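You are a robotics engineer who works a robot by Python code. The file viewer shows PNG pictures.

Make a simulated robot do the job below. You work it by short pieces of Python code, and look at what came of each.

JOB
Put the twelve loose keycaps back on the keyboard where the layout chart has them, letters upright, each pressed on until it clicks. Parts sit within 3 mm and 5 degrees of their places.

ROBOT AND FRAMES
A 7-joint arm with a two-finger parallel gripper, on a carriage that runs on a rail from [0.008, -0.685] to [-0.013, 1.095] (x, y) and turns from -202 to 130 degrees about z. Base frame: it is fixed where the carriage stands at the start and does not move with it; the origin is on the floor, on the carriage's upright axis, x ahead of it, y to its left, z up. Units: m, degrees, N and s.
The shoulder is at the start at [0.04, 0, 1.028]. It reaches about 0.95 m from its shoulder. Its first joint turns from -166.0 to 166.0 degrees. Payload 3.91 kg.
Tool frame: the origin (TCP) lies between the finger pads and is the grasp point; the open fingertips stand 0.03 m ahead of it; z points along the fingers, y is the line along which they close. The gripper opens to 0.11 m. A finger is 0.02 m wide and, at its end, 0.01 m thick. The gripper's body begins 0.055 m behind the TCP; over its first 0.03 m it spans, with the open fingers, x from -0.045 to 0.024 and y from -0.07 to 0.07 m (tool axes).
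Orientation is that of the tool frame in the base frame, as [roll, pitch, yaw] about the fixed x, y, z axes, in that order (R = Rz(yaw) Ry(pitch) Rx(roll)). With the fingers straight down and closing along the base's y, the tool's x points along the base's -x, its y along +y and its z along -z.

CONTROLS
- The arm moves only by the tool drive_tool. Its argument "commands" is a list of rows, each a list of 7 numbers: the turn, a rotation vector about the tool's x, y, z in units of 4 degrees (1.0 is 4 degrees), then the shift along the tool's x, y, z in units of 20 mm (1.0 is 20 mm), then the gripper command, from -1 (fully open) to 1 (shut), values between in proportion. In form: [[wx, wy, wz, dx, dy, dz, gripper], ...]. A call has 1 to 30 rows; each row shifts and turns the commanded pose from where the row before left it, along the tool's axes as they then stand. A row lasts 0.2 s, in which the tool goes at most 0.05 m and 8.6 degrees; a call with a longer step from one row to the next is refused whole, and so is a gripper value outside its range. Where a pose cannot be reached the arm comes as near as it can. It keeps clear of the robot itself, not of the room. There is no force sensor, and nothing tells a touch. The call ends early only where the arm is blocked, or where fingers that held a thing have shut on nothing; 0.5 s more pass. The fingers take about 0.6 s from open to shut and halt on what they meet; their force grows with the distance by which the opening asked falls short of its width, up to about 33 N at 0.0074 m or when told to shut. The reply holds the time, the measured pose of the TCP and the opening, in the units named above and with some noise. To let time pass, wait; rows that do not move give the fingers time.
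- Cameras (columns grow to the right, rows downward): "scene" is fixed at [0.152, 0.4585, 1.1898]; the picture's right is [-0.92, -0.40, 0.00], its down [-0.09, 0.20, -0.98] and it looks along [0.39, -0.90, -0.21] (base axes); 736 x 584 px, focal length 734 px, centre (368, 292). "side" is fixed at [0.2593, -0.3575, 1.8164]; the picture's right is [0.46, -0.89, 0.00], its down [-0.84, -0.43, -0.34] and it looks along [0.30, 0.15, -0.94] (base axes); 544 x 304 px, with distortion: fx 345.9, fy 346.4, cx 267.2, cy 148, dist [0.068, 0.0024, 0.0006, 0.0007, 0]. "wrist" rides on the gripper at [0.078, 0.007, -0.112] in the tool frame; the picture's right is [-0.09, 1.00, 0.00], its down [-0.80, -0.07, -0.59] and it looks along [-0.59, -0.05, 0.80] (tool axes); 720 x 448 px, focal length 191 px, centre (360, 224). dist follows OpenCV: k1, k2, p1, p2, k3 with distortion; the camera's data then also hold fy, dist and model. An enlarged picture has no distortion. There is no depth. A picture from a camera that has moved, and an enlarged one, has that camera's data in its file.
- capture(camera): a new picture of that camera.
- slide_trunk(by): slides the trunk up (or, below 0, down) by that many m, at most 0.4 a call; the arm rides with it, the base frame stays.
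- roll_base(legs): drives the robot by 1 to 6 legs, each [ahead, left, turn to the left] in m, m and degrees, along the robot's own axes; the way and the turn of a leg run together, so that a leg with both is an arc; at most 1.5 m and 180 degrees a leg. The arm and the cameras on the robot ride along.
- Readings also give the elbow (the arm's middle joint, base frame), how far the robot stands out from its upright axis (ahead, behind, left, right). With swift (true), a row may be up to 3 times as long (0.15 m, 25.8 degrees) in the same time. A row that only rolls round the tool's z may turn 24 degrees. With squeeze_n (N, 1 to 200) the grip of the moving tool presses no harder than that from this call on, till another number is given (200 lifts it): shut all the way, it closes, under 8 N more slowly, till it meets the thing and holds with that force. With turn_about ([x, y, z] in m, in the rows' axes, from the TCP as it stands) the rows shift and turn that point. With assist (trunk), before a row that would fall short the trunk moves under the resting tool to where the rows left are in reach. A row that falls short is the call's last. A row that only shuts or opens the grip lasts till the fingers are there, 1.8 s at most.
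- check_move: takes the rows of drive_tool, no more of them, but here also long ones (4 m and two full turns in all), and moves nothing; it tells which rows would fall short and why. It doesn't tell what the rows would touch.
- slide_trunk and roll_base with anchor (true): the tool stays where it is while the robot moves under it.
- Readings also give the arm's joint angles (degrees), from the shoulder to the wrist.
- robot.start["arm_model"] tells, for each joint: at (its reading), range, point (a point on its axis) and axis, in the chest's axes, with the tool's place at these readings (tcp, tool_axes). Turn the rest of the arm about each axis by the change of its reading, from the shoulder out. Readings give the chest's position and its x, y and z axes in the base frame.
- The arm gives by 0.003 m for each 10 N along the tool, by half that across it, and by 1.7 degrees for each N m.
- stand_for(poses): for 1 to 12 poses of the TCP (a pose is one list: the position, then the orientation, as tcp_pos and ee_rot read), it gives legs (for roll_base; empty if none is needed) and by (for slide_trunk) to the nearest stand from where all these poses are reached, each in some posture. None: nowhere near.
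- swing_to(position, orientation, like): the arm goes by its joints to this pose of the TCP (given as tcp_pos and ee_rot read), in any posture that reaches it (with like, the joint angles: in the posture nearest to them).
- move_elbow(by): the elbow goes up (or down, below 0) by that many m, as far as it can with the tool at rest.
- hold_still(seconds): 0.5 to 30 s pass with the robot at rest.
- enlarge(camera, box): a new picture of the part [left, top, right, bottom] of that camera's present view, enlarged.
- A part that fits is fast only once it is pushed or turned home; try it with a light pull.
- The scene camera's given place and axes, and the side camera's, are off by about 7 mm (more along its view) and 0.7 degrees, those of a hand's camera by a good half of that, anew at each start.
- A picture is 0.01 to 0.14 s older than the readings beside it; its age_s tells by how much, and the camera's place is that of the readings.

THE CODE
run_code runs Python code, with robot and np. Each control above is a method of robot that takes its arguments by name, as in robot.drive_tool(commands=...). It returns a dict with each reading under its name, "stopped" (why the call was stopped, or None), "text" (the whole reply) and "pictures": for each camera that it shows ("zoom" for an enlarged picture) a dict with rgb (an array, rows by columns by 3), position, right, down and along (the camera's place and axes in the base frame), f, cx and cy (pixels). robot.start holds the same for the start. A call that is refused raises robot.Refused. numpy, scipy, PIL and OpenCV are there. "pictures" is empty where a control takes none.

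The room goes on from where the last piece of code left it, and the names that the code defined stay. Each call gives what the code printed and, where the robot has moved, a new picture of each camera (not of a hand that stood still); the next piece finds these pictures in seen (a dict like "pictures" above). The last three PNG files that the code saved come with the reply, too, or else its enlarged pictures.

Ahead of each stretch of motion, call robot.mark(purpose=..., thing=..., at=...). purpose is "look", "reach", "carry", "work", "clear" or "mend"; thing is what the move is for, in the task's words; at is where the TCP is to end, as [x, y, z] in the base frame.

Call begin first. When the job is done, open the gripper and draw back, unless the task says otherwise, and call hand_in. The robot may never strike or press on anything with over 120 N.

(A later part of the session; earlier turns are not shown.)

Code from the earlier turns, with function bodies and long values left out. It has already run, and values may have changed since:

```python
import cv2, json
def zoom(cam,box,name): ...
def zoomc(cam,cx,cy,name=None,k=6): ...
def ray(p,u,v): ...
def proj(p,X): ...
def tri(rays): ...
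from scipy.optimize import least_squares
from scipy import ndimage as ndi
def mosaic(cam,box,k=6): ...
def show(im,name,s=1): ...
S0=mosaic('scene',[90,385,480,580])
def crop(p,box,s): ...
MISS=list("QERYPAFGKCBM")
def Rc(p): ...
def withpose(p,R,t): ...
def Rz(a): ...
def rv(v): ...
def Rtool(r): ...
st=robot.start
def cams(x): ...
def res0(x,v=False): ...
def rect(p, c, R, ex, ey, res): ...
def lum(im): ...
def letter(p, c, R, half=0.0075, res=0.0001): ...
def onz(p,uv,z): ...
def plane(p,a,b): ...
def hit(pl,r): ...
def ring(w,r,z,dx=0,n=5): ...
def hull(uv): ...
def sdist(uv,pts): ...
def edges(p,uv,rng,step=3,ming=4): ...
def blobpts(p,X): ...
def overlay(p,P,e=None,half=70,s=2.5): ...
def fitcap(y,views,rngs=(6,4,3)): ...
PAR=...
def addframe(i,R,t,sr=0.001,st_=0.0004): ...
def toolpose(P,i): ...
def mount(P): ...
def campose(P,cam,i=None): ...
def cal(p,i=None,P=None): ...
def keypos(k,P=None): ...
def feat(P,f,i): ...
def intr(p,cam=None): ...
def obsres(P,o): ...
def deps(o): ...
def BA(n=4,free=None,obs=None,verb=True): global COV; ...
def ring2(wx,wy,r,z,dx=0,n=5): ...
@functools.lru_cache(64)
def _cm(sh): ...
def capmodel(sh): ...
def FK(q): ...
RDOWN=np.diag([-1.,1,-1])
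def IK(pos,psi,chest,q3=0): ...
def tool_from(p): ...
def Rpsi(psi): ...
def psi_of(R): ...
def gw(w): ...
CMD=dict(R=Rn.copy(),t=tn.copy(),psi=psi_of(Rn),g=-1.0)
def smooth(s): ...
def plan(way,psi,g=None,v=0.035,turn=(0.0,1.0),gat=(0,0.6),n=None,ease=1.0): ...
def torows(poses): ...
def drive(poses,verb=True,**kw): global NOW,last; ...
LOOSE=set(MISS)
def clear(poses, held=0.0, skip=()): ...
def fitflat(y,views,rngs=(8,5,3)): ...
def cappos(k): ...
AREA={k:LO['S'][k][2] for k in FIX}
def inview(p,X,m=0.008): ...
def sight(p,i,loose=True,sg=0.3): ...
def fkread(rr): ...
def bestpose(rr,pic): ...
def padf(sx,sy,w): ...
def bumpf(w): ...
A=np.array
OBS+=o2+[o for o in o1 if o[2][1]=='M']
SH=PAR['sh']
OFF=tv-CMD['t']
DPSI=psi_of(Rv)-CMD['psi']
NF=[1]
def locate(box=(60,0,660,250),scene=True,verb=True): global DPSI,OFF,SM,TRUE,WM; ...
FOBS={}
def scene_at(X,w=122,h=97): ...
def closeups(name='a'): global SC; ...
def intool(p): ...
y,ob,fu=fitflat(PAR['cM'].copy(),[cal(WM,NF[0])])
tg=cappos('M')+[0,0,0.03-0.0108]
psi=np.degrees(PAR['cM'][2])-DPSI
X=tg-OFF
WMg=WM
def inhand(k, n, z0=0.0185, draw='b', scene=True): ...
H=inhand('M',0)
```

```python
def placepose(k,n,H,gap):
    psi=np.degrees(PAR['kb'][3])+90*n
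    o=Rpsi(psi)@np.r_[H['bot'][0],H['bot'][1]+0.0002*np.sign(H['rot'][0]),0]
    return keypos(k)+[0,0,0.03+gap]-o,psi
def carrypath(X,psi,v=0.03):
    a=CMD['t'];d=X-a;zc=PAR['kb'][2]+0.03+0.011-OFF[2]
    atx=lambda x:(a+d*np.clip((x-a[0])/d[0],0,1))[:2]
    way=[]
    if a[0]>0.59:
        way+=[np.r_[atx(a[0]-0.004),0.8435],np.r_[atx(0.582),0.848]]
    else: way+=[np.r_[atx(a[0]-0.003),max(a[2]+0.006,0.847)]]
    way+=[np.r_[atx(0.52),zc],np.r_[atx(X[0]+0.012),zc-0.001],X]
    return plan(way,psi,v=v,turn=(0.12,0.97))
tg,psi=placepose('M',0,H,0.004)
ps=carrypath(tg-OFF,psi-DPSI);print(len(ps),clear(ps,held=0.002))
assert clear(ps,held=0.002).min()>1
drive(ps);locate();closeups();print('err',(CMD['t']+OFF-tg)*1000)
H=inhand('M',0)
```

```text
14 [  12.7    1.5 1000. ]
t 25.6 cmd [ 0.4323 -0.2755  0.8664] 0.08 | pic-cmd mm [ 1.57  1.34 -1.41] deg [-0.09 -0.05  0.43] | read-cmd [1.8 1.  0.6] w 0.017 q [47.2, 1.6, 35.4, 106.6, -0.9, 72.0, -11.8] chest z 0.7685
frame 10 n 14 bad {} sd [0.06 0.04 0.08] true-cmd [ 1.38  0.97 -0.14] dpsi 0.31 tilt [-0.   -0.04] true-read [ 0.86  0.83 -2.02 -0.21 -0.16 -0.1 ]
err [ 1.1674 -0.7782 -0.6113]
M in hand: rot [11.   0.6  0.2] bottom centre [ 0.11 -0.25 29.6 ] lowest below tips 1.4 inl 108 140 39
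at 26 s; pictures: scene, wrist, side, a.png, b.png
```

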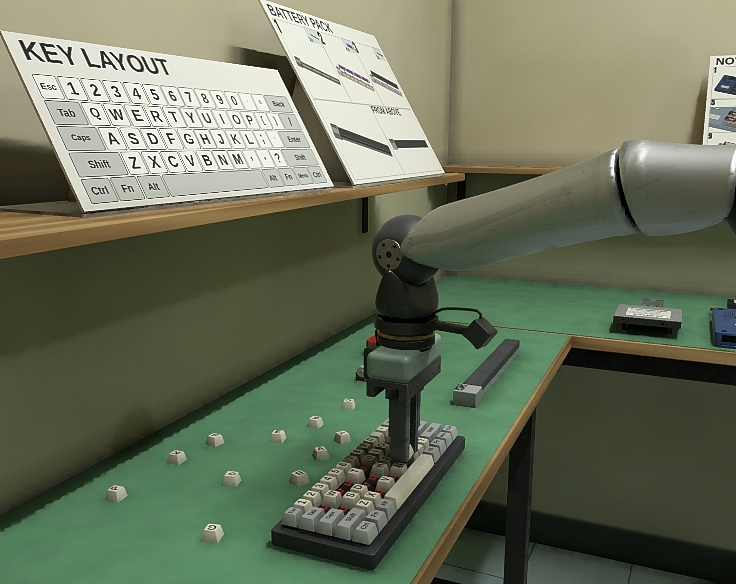

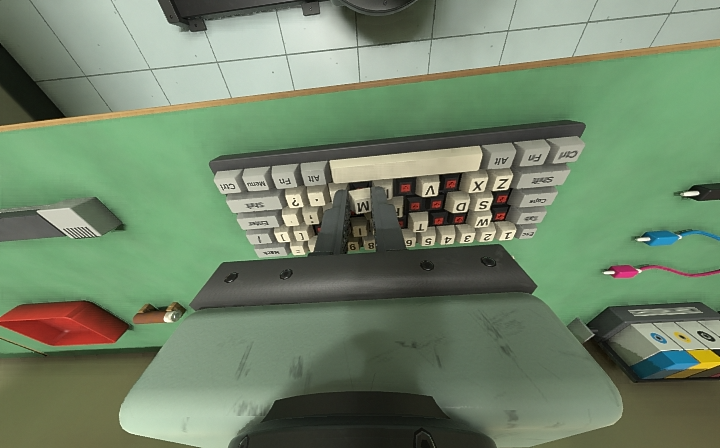

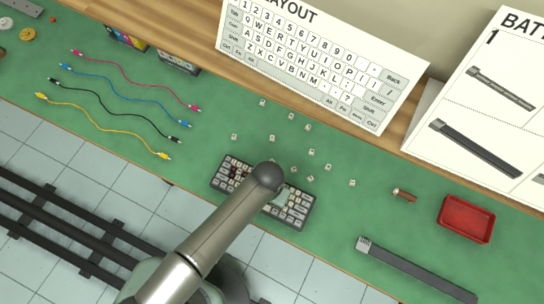

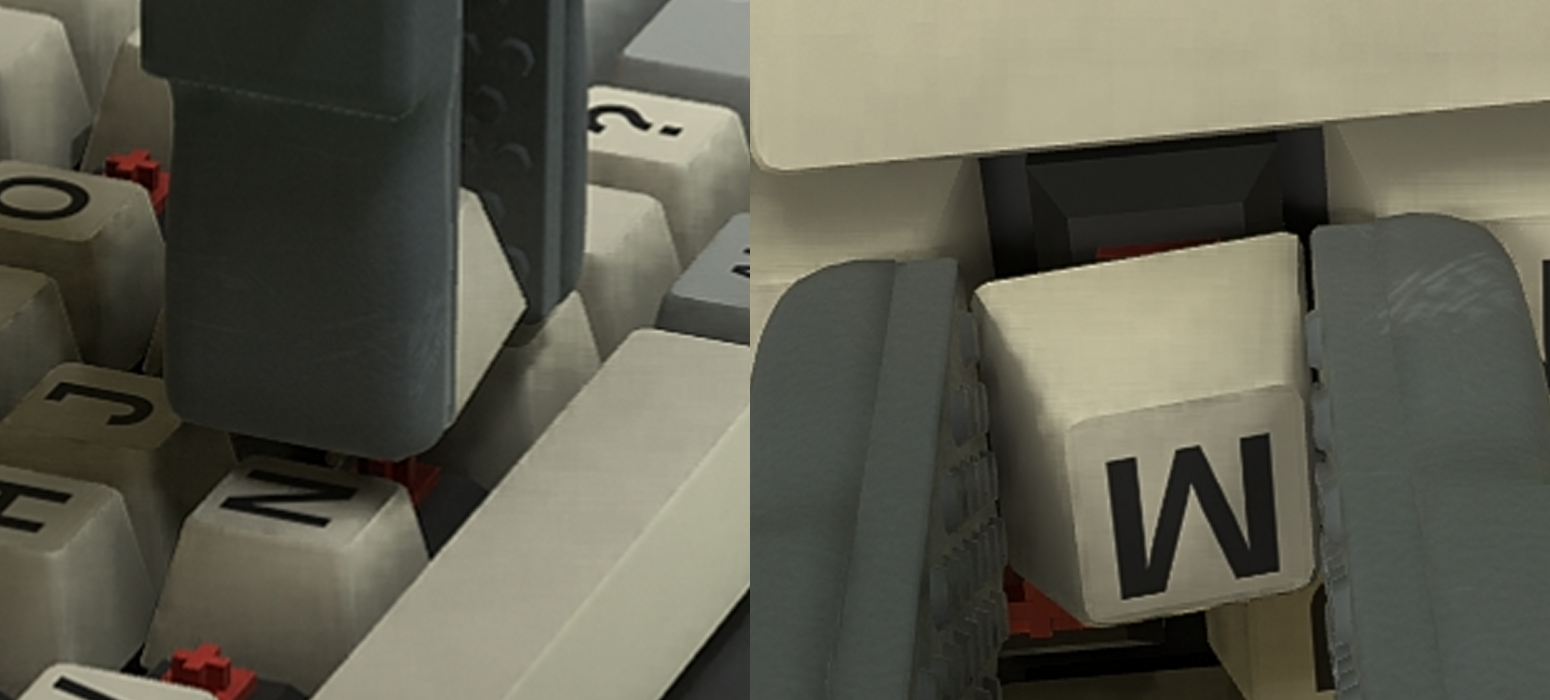

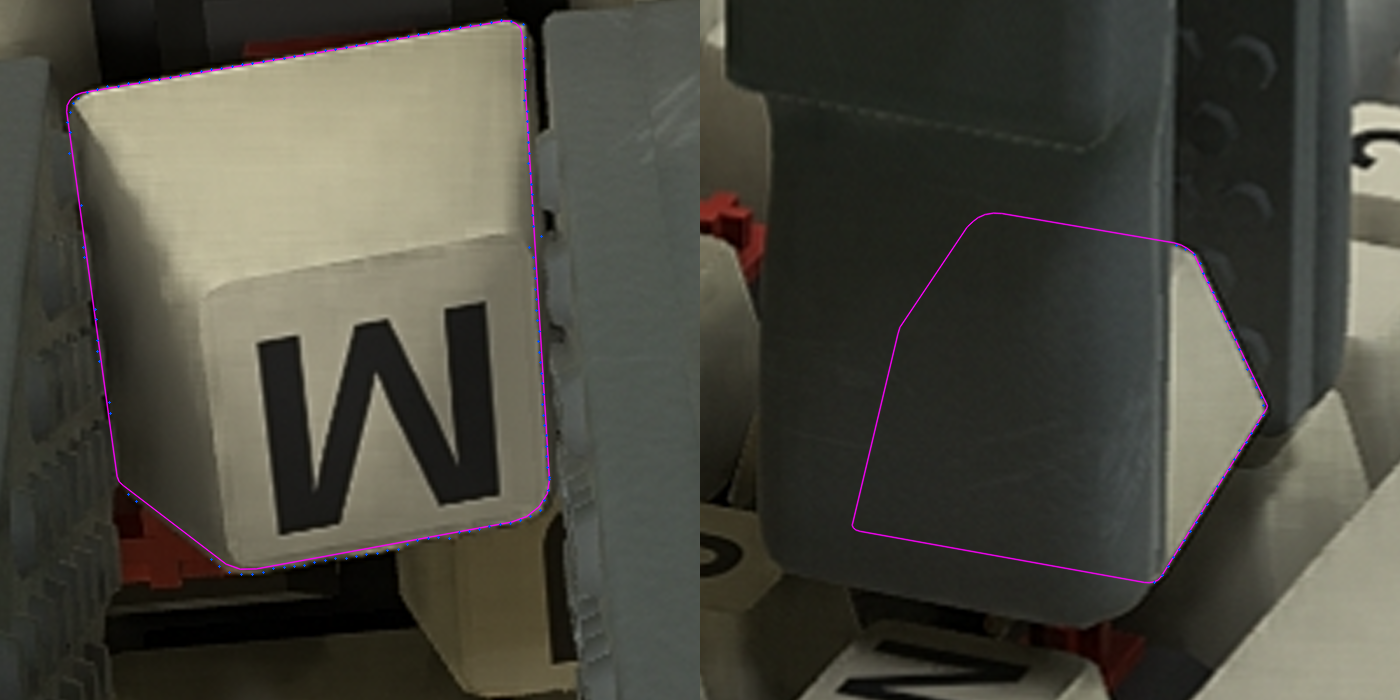

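```python
KBOX=(130,100,600,262)
tg,psi=placepose('M',0,H,0.0006)
drive(plan([tg-OFF],psi-DPSI,n=2));locate(KBOX);closeups();print('err',(CMD['t']+OFF-tg)*1000)
```

```text
t 26.5 cmd [ 0.4311 -0.2747  0.8636] 0.28 | pic-cmd mm [ 0.19  1.33 -0.04] deg [-0.09  0.04  0.15] | read-cmd [ 0.3  2.3 -0.1] w 0.017 q [47.2, 1.4, 35.3, 107.3, -0.8, 71.5, -11.9] chest z 0.7685
frame 11 n 15 bad {} sd [0.05 0.04 0.06] true-cmd [ 0.82  0.95 -0.15] dpsi 0.12 tilt [-0.05 -0.08] true-read [ 0.18  0.21 -0.55  0.55 -0.57 -0.3 ]
err [-0.5538 -0.0186 -0.0085]
at 26 s; pictures: scene, wrist, side, a.png
```

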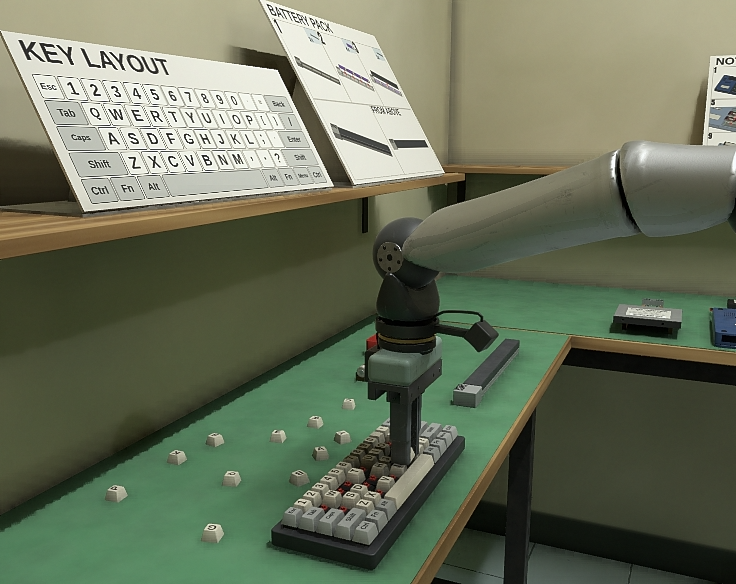

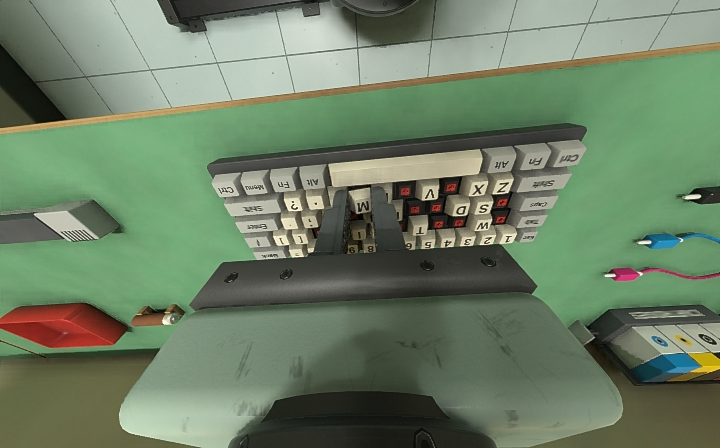

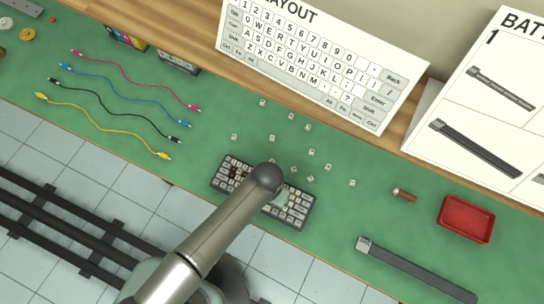

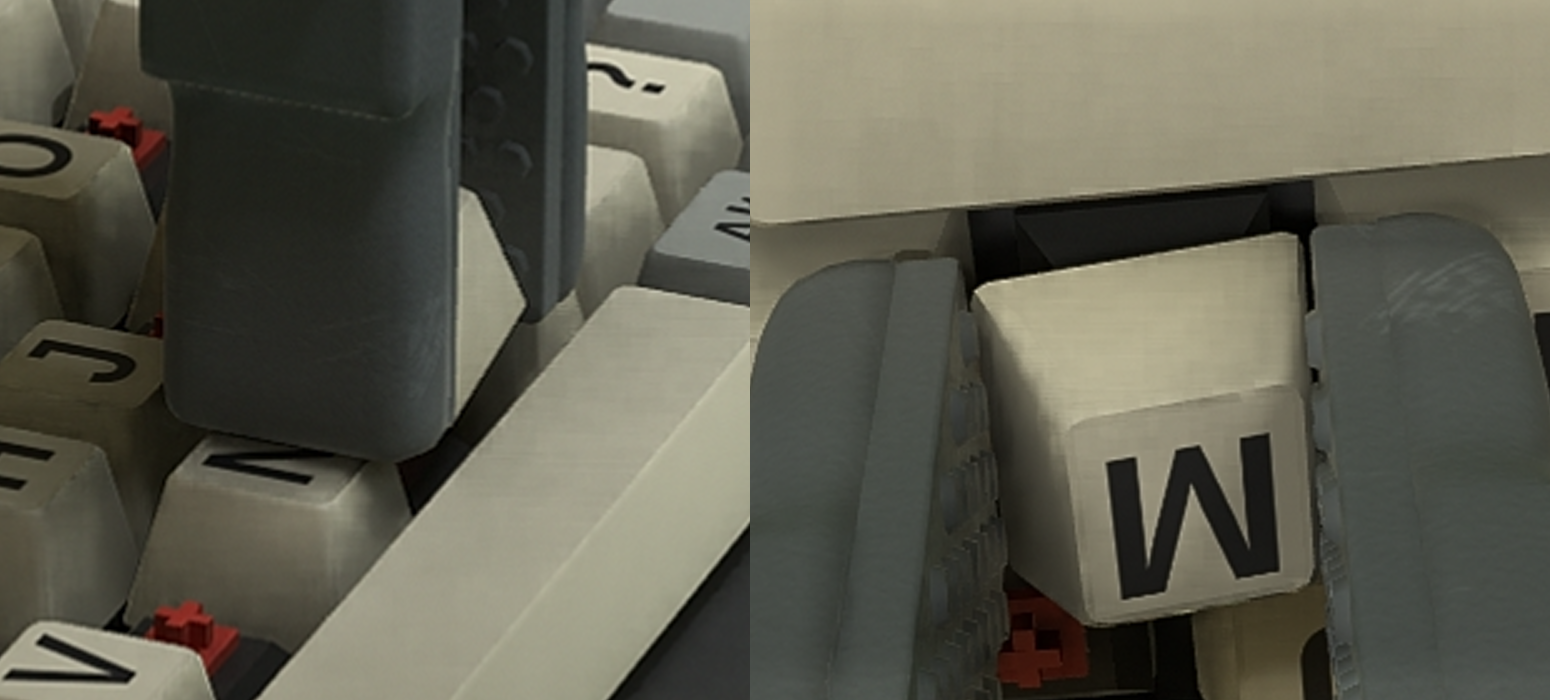

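```python
X=CMD['t']+0.8*(tg-OFF-CMD['t']);p_=psi-DPSI
drive([(X,p_,1.0),(X,p_,gw(0.021))]);locate(KBOX);closeups();print('err',(CMD['t']+OFF-tg)*1000)
```

```text
t 27.1 cmd [ 0.4315 -0.2747  0.8636] 0.47 | pic-cmd mm [-0.27  1.2  -1.33] deg [-0.1   0.18  0.4 ] | read-cmd [-0.   2.4 -0. ] w 0.0212 q [47.2, 1.4, 35.3, 107.3, -0.8, 71.5, -12.4] chest z 0.7685
frame 12 n 15 bad {} sd [0.05 0.03 0.06] true-cmd [0.4  1.04 0.01] dpsi 0.43 tilt [-0.08 -0.09] true-read [ 0.09 -1.68  0.41  0.55 -0.46  0.35]
err [-0.5352  0.0797  0.16  ]
at 27 s; pictures: scene, wrist, side, a.png
```

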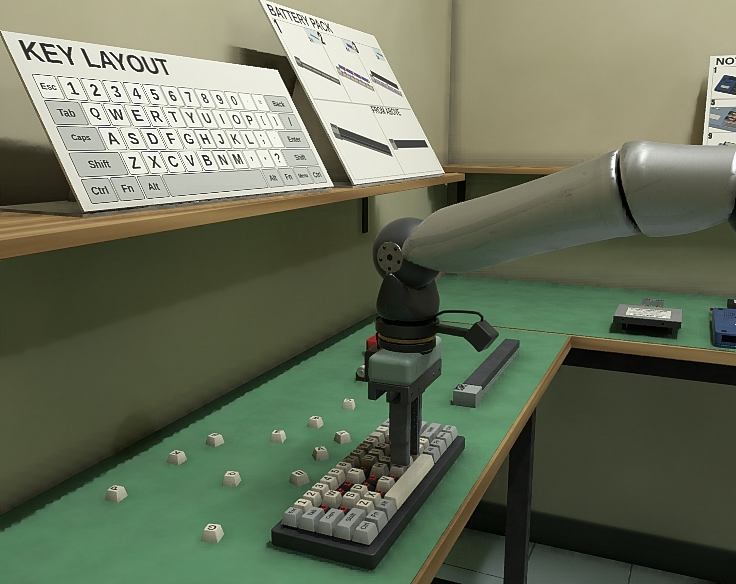

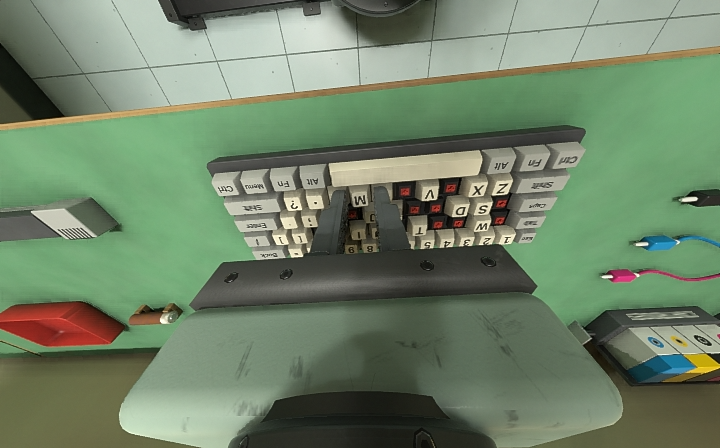

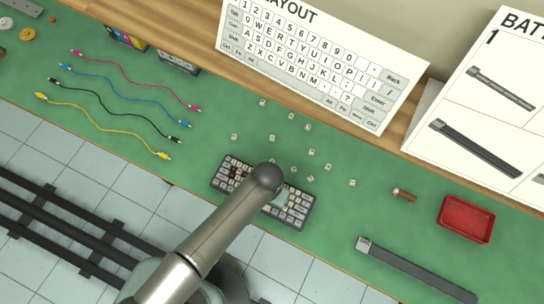

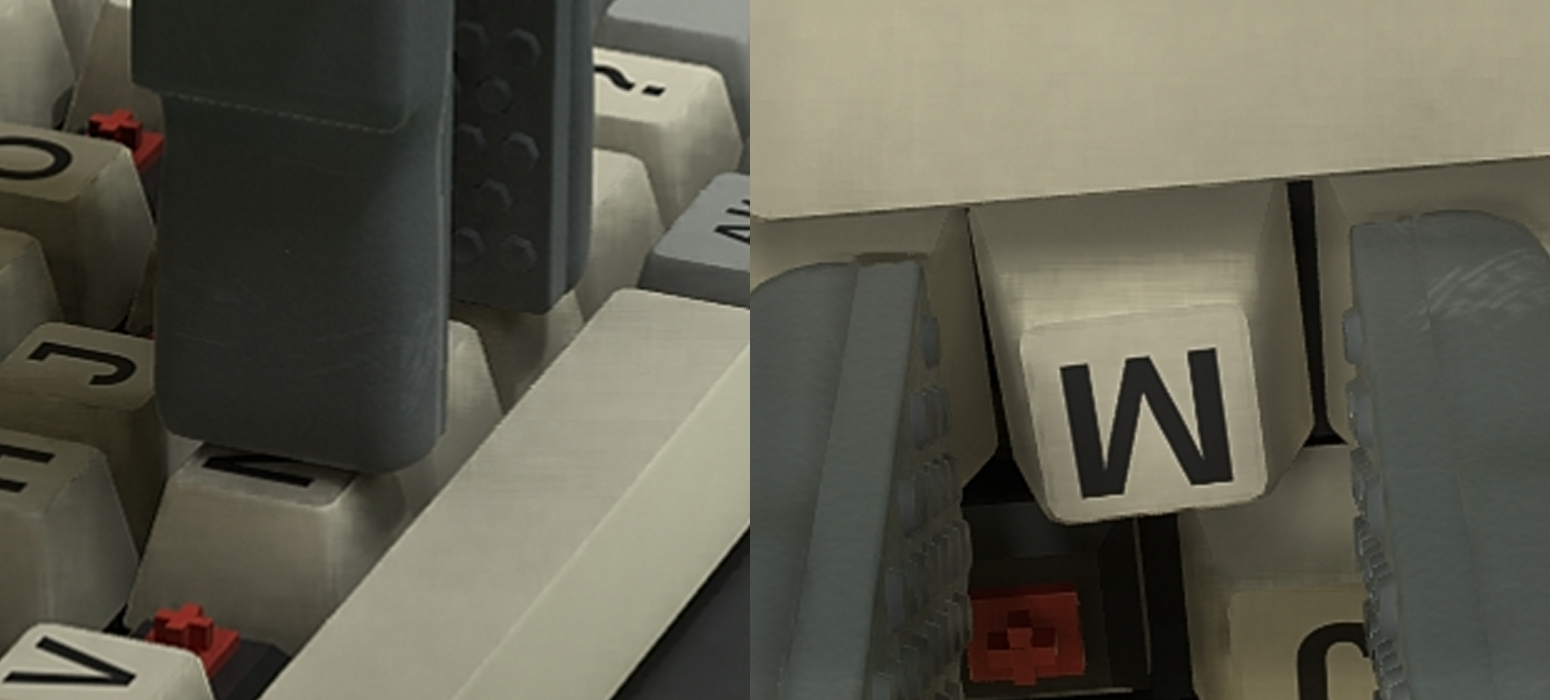

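```python
TPL={}
for k in MISS:
    kk='m' if k=='M' else k
    im,TX,TY=rect(cal(S0),np.r_[PAR['c'+kk][:2],PAR['zc']],Rz(PAR['c'+kk][2]),(-.0056,.0056),(-.0056,.0056),0.0001)
    g=lum(im);hi,lo=np.percentile(g,80),np.percentile(g,5);TPL[k]=cv2.GaussianBlur(np.clip((hi-g)/(hi-lo),0,1),(0,0),1.5)
def glyphyaw(k,p,X,R):
    # yaw of the glyph about the top's normal, by matching the template
    def f(y):
        g=lum(rect(p,X+R@[y[0],y[1],0],R@Rz(y[2]),(-.0056,.0056),(-.0056,.0056),0.0001)[0])
        bg=cv2.GaussianBlur(ndi.grey_closing(g,size=(35,35)),(0,0),3);g=g/bg
        hi,lo=np.percentile(g,80),np.percentile(g,5)
        return (cv2.GaussianBlur(np.clip((hi-g)/(hi-lo),0,1),(0,0),1.8)-TPL[k]).ravel().astype(float)
    y=np.zeros(3);h=A([5e-5,5e-5,0.01])
    for it in range(10):
        r=f(y);J=np.stack([(f(y+h*e)-f(y-h*e))/2 for e in np.eye(3)],1);y-=h*np.linalg.lstsq(J,r,rcond=None)[0]
    return np.degrees(y[2]),r.std()
def side_at(X):
    u,v=proj(cal(dict(st['pictures']['side'],cam='side')),X);u,v=int(u-45),int(v-25)
    return cal(mosaic('side',[u,v,u+90,v+50]))
def seated(k,views,verb=True):
    R=Rz(PAR['kb'][3]);rays=[];used=[]
    for p in views:
        for dz in (0.001,0,0.002,0.003,-0.001,0.004):
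            if not inview(p,keypos(k)):break
            o=letter(p,keypos(k)+[0,0,dz],R)
            if o and abs(o[2]/AREA[k]-1)<0.15: rays.append(ray(p,*o[0]));used.append(p);break
    if not rays: print(k,'not seen');return None
    if len(rays)>1: X,e=tri(rays)
    else: o,d=rays[0];X=o+d*(keypos(k)[2]+0.002-o[2])/d[2];e=[0]
    X=X-R@np.r_[PAR['l'+k],0];yw=[glyphyaw(k,p,X,R) for p in used]
    d=(X-keypos(k))*1000
    if verb: print(k,'off seat mm',d.round(2),'' if len(rays)>1 else '(z assumed)',[p['cam'] for p in used],'miss %.2f'%(max(e)*1000),'yaw',[round(float(a),1) for a,b in yw],'fit',[round(float(b),2) for a,b in yw])
    return d,yw[0][0],len(rays)
seated('M',[cal(WM,NF[0]),SC,side_at(keypos('M'))])
qw=cal(WM,NF[0]);o=letter(qw,keypos('M')+[0,0,0.002],Rz(PAR['kb'][3]));ims=[]
for dz in(0.001,0.002,0.003):
    X=onz(qw,o[0],keypos('M')[2]+dz)-np.r_[PAR['lM'],0]
    ims.append(overlay(SC,capmodel(SH)@Rz(PAR['kb'][3]).T+X,half=70,s=3.5))
show(np.hstack(ims),'b')
```

```text
M off seat mm [-0.44 -0.13  2.  ] (z assumed) ['wrist'] miss 0.00 yaw [2.2] fit [0.07]
at 27 s; pictures: b.png
```

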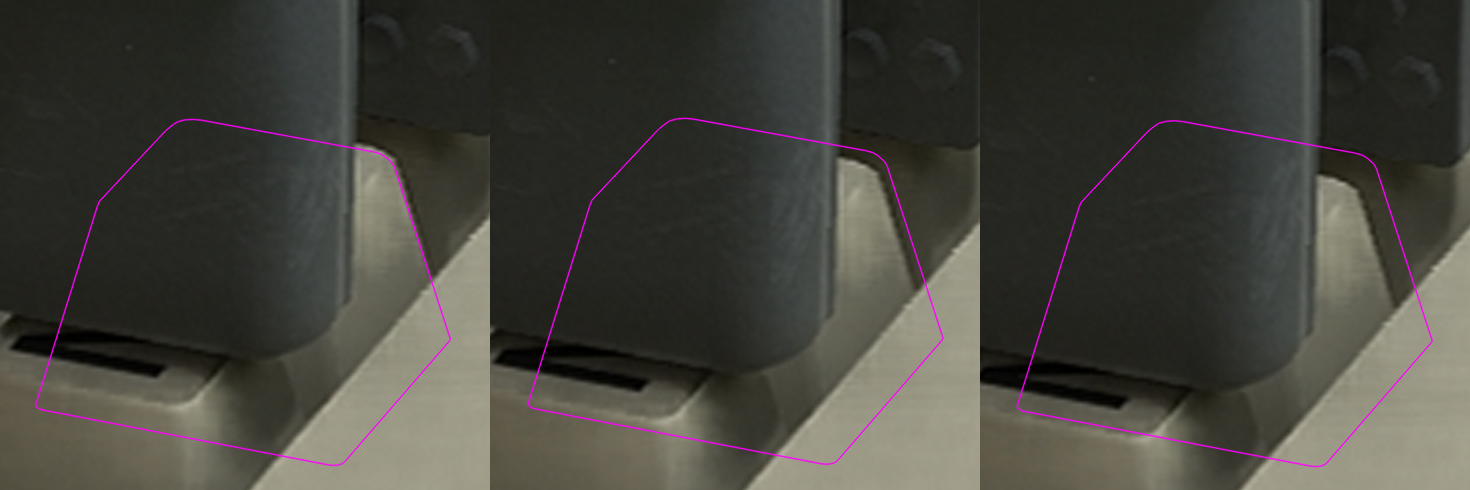

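```python
base=keypos('M')+[0,0,0.03]-OFF;p_=CMD['psi']
robot.mark(purpose='work',thing='keycap M',at=(keypos('M')+[0,0,0.03]).tolist())
Z=lambda z:base+[0,0,z]
OFF0=OFF.copy()
drive([(Z(0.004),p_,CMD['g']),(Z(0.004),p_,1.0),(Z(0.001),p_,1.0),(Z(-0.002),p_,1.0),(Z(-0.004),p_,1.0)])
locate(KBOX);closeups();print('tips vs key tops',(CMD['t']+OFF-keypos('M')-[0,0,0.03])*1000)
```

```text
t 29.1 cmd [ 0.4319 -0.2748  0.8588] 0.47 | pic-cmd mm [ 0.07 -0.55  3.4 ] deg [-0.27 -0.01  0.44] | read-cmd [-0.1  0.7  5. ] w 0.0 q [46.9, 1.6, 35.2, 107.3, -1.1, 71.3, -12.2] chest z 0.7688
frame 13 n 11 bad {} sd [0.05 0.03 0.07] true-cmd [0.6  0.66 4.06] dpsi 0.41 tilt [-0.   -0.24] true-read [ 0.56  0.2  -0.48  0.55  0.58 -0.29]
tips vs key tops [ 0.2027 -0.3739  0.0495]
at 29 s; pictures: scene, wrist, side, a.png
```

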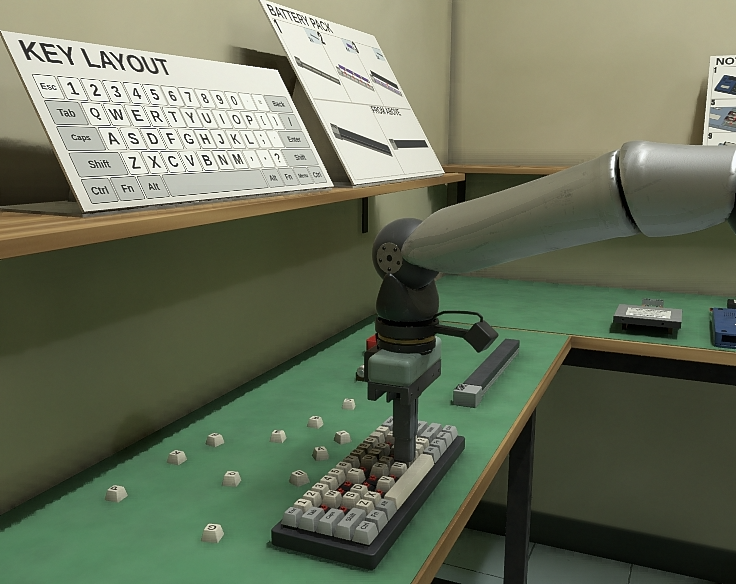

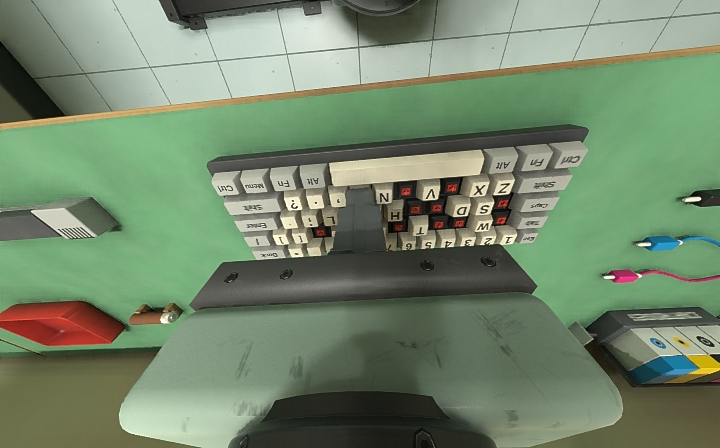

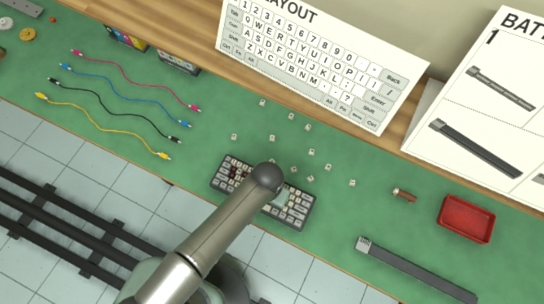

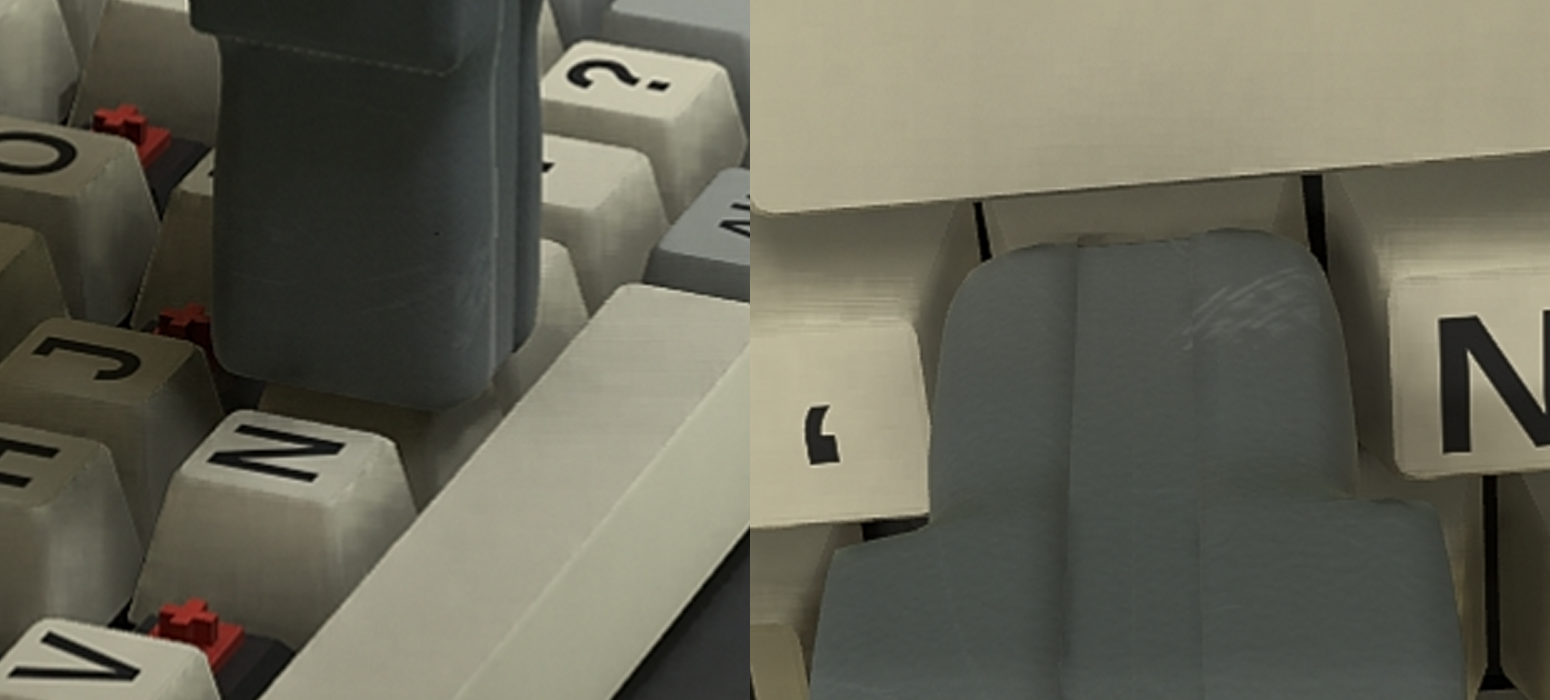

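```python
OFF=OFF0.copy()
PLACED=['M']
def wrap(a): return (a+180)%360-180
def grasppose(k,n): return cappos(k)+[0,0,0.03-0.0109],wrap(np.degrees(PAR['c'+k][2])+90*n)
def reachpath(k,n,v=0.03):
    tg,psi=grasppose(k,n);X=tg+[0,0,0.0109+0.003]-OFF
    a=CMD['t'];d=X-a;zc=PAR['kb'][2]+0.03+0.011-OFF[2]
    atx=lambda x:(a+d*np.clip((x-a[0])/d[0],0,1))[:2]
    way=[np.r_[a[:2],zc-0.008],np.r_[atx(a[0]+0.012),zc],np.r_[atx(0.52),zc]]
    if X[0]>0.595: way+=[np.r_[atx(0.582),0.850]]
    way+=[X]
    return plan(way,psi-DPSI,gw(0.027),v=v,turn=(0.22,0.97),gat=(0.25,0.6)),tg
def check(ks):
    out={}
    for k in ks: out[k]=seated(k,[scene_at(keypos(k)),side_at(keypos(k)),cal(WM,NF[0])])
    return out
def reach(k,n):
    ps,tg=reachpath(k,n);c=clear(ps[0:],skip=k)
    sv=dict(CMD);j=next(i for i,p in enumerate(ps) if p[0][2]+OFF[2]>PAR['kb'][2]+0.032)
    CMD.update(t=ps[j][0],psi=ps[j][1],g=ps[j][2]);c=clear(ps[j+1:],skip=k);CMD.update(sv)
    print('rows',len(ps),'gaps',c,'slide before lift-off',((ps[j][0]-CMD['t'])[:2]*1000).round(1),round(ps[j][1]-CMD['psi'],1));assert c[0]>7 and c.min()>1.5
    robot.mark(purpose='clear',thing='keycap '+PLACED[-1],at=(ps[j][0]+OFF).tolist()) if False else None
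    robot.mark(purpose='reach',thing='keycap '+k,at=tg.tolist())
    drive(ps);locate();closeups();print('hover err',((CMD['t']+OFF-tg)*1000).round(2),'seen',[o[2][1] for o in FOBS[NF[0]]])
reach('A',0);check(PLACED)
```

```text
rows 10 gaps [  22.7    4.4 1000. ] slide before lift-off [ 0.4 -0.1] 0.0
t 31.5 cmd [ 0.5553 -0.3033  0.8433] -44.79 | pic-cmd mm [ 0.6   1.53 -1.35] deg [0.01 0.11 0.23] | read-cmd [ 1.7  0.8 -0.3] w 0.0269 q [35.0, 23.1, 30.7, 85.0, -11.9, 75.2, 41.3] chest z 0.768
frame 14 n 11 bad {} sd [0.01 0.02 0.04] true-cmd [ 1.42  0.96 -0.97] dpsi 0.27 tilt [-0.14  0.06] true-read [ 0.79  0.42  0.69  0.39 -0.15 -0.29]
hover err [ 1.02 -0.07 12.93] seen ['7', '8', '9', '0', 'U', 'I', 'O', 'A', 'B', 'K', 'Q']
M off seat mm [-1.6  4.3  2. ] (z assumed) ['scene'] miss 0.00 yaw [2.4] fit [0.05]
at 32 s; pictures: scene, wrist, side, a.png
```

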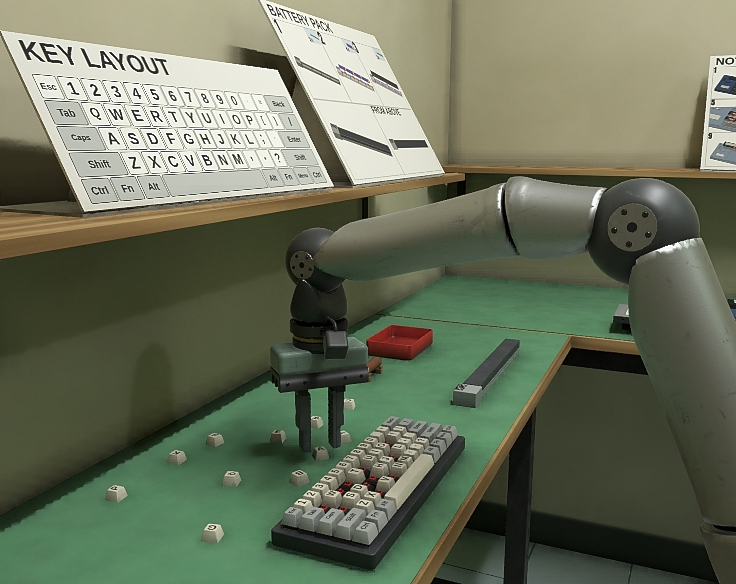

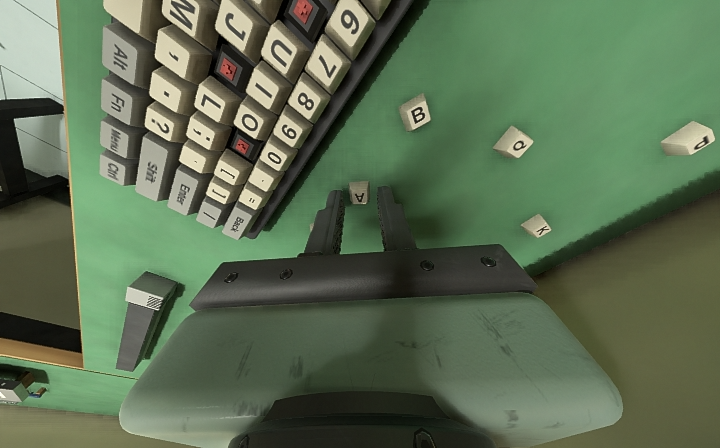

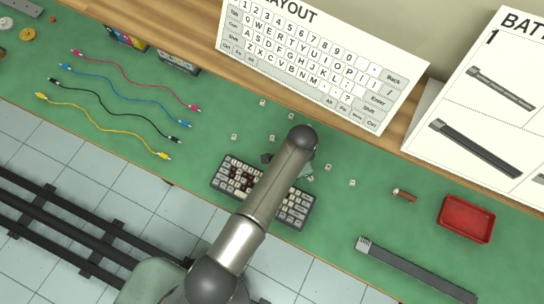

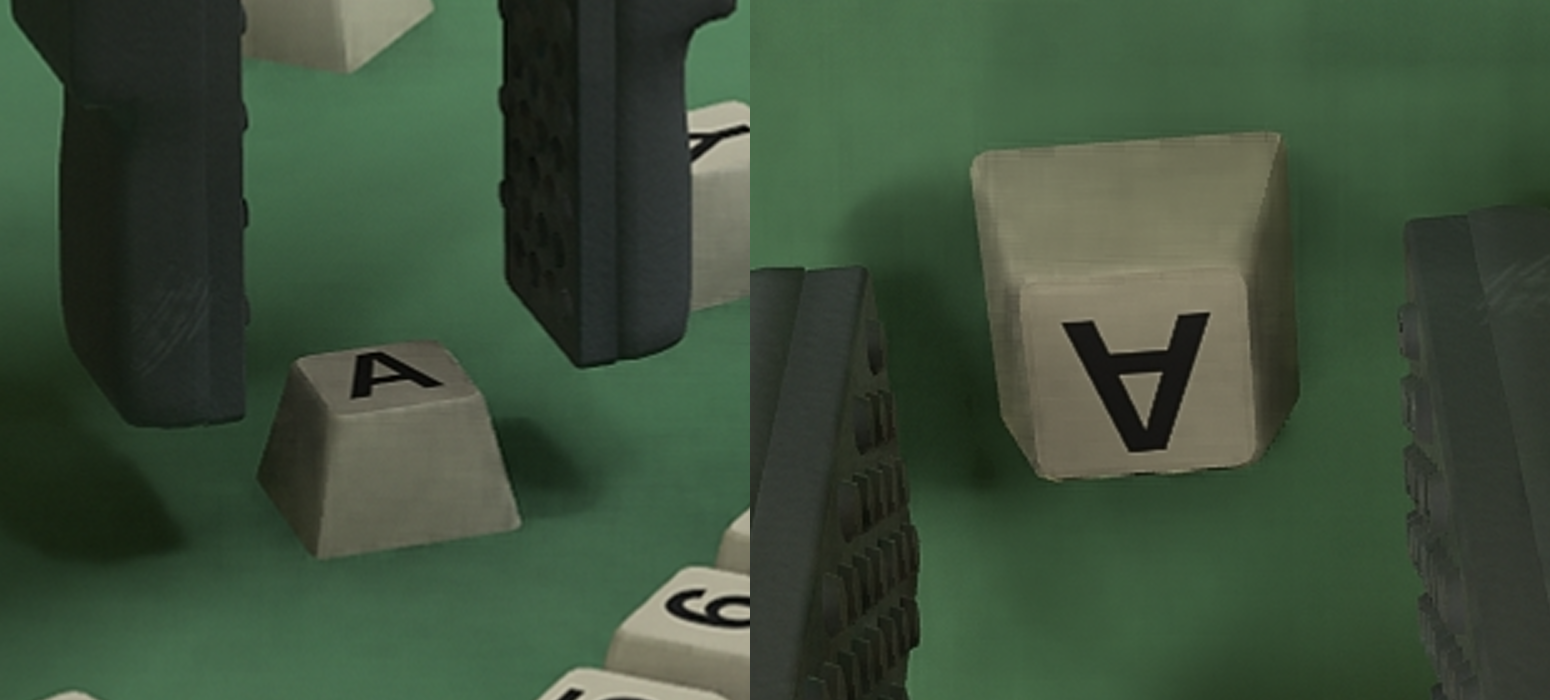

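```python
def grasp(k,n,dz=0.0):
    global H
    assert ('l',k) in [o[2] for o in FOBS[NF[0]]],'cap not where expected'
    tg,psi=grasppose(k,n);X=tg-OFF+[0,0,dz];p_=psi-DPSI
    ps=plan([X],p_,gw(0.024),n=3)
    drive(ps+[(X,p_,1.0)],squeeze_n=8);LOOSE.discard(k)
    locate();closeups();print('err',((CMD['t']+OFF-tg)*1000).round(2));H=inhand(k,n)
OFFh=OFF.copy()
grasp('A',0)
```

```text
t 33.1 cmd [ 0.5543 -0.3032  0.8304] -44.65 | pic-cmd mm [ 1.03  2.26 -0.7 ] deg [0.19 0.1  0.27] | read-cmd [ 2.1  2.3 -0.1] w 0.0177 q [34.9, 23.3, 30.4, 86.6, -12.0, 73.3, 41.5] chest z 0.768
frame 15 n 10 bad {} sd [0.01 0.01 0.04] true-cmd [ 1.81  1.91 -0.58] dpsi 0.17 tilt [-0.11  0.14] true-read [-0.93  0.11 -1.79  0.31 -0.24 -0.47]
err [0.39 0.94 0.38]
A in hand: rot [17.3  1.5 -0.5] bottom centre [ 0.1  -0.45 27.61] lowest below tips 0.5 inl 78 121 33
at 33 s; pictures: scene, wrist, side, a.png, b.png
```

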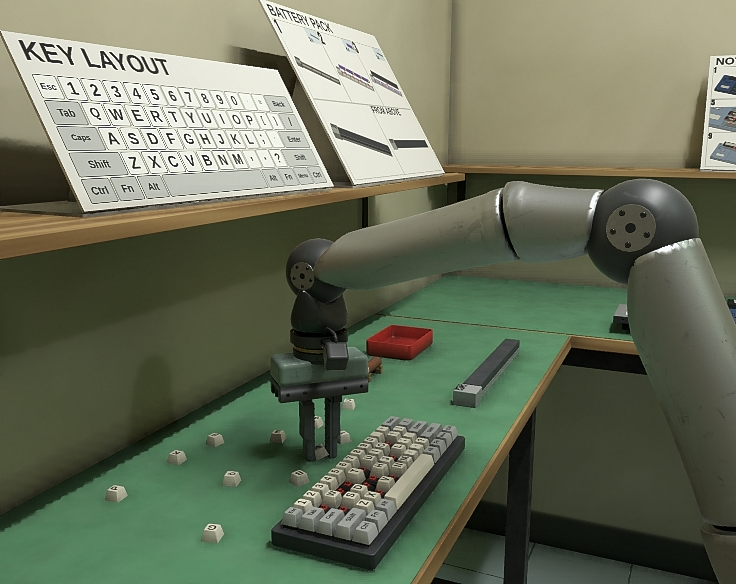

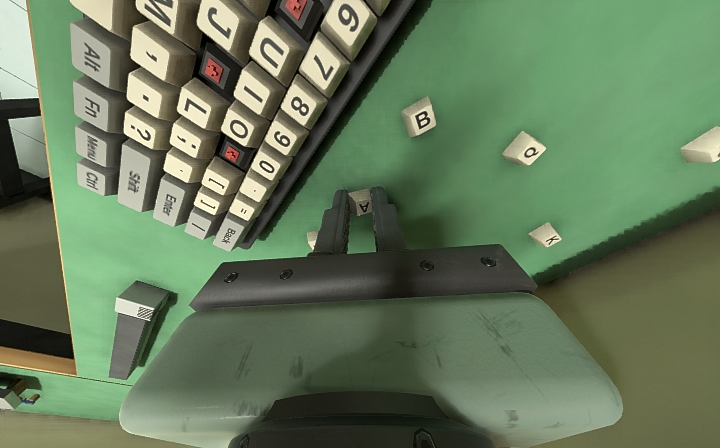

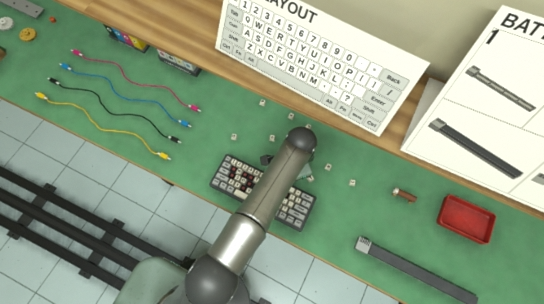

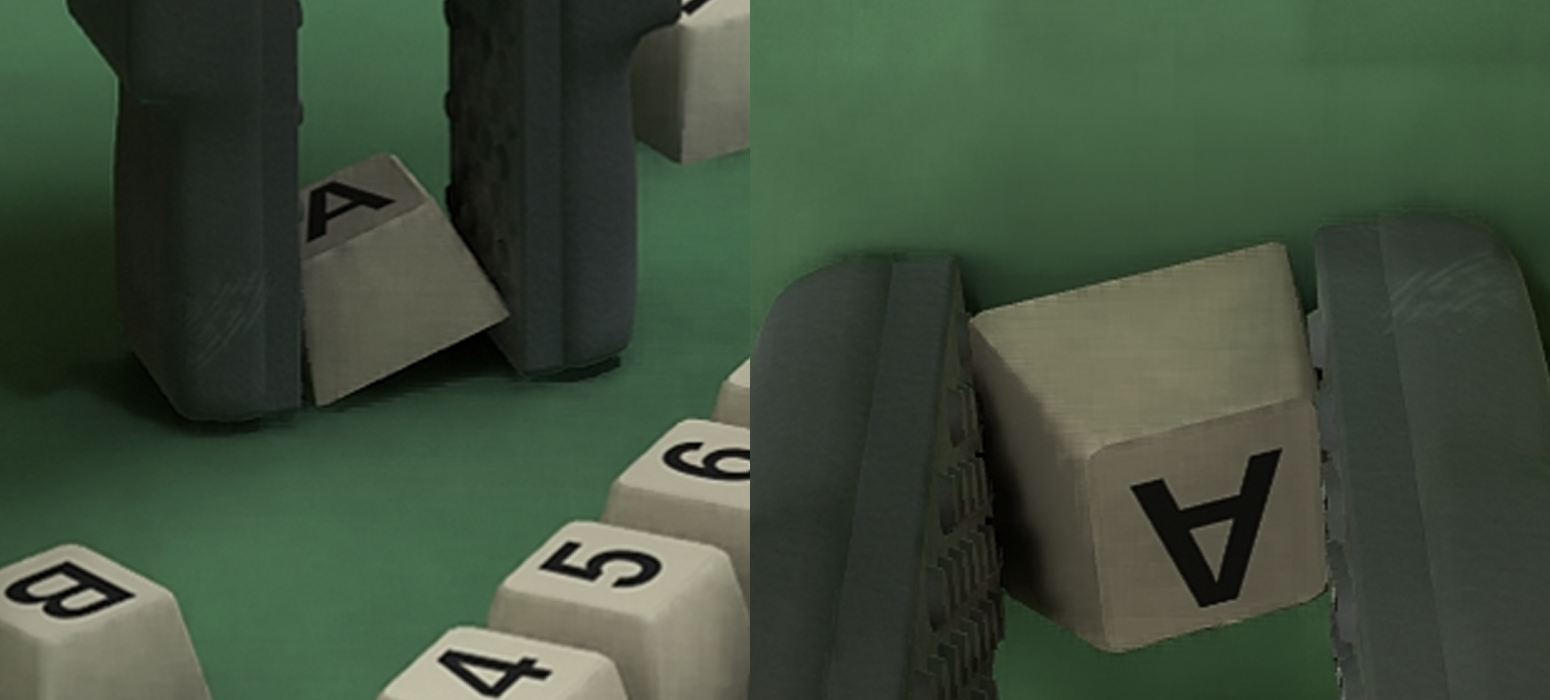

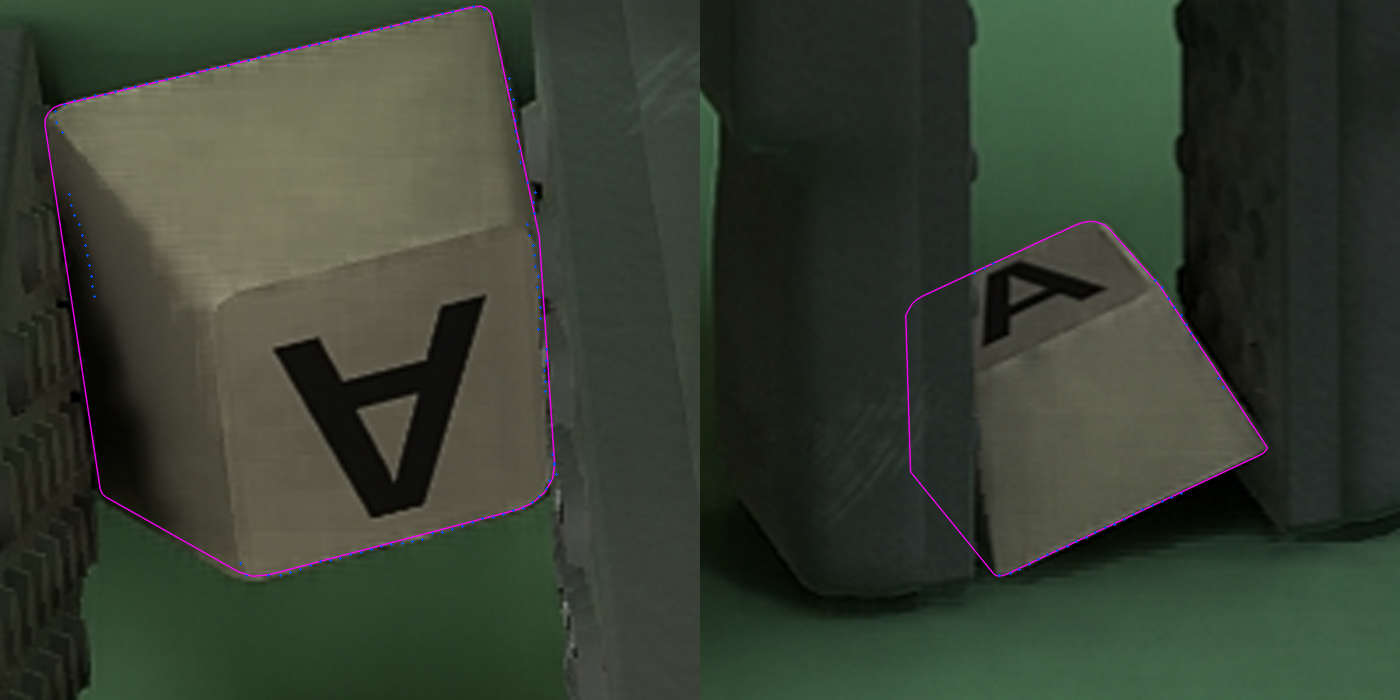

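```python
def carry(k,n,gap=0.004):
    global H
    tg,psi=placepose(k,n,H,gap)
    ps=carrypath(tg-OFF,psi-DPSI);c=clear(ps,held=max(H['low'],0.0005));print('rows',len(ps),'gaps',c);assert c[0]>7 and c.min()>1
    robot.mark(purpose='carry',thing='keycap '+k,at=(keypos(k)+[0,0,0.0306]).tolist())
    drive(ps);locate(KBOX);closeups();print('err',((CMD['t']+OFF-tg)*1000).round(2));H=inhand(k,n)
carry('A',0)
```

```text
rows 13 gaps [22.4  4.1 31.9]
t 36.0 cmd [ 0.4484 -0.1514  0.8674] 0.43 | pic-cmd mm [ 1.27  0.41 -1.45] deg [0.05 0.08 0.51] | read-cmd [ 0.4  1.4 -0. ] w 0.0174 q [33.7, 3.1, 40.5, 105.2, -2.0, 72.3, 6.6] chest z 0.768
frame 16 n 19 bad {} sd [0.04 0.02 0.08] true-cmd [ 0.45  1.49 -0.52] dpsi 0.40 tilt [-0.05  0.05] true-read [ 0.12 -0.46 -1.85 -0.25  0.43 -0.12]
err [-1.35 -0.42  0.06]
A in hand: rot [17.3  2.  -0.3] bottom centre [ 0.16 -0.44 27.62] lowest below tips 0.5 inl 71 127 40
at 36 s; pictures: scene, wrist, side, a.png, b.png
```

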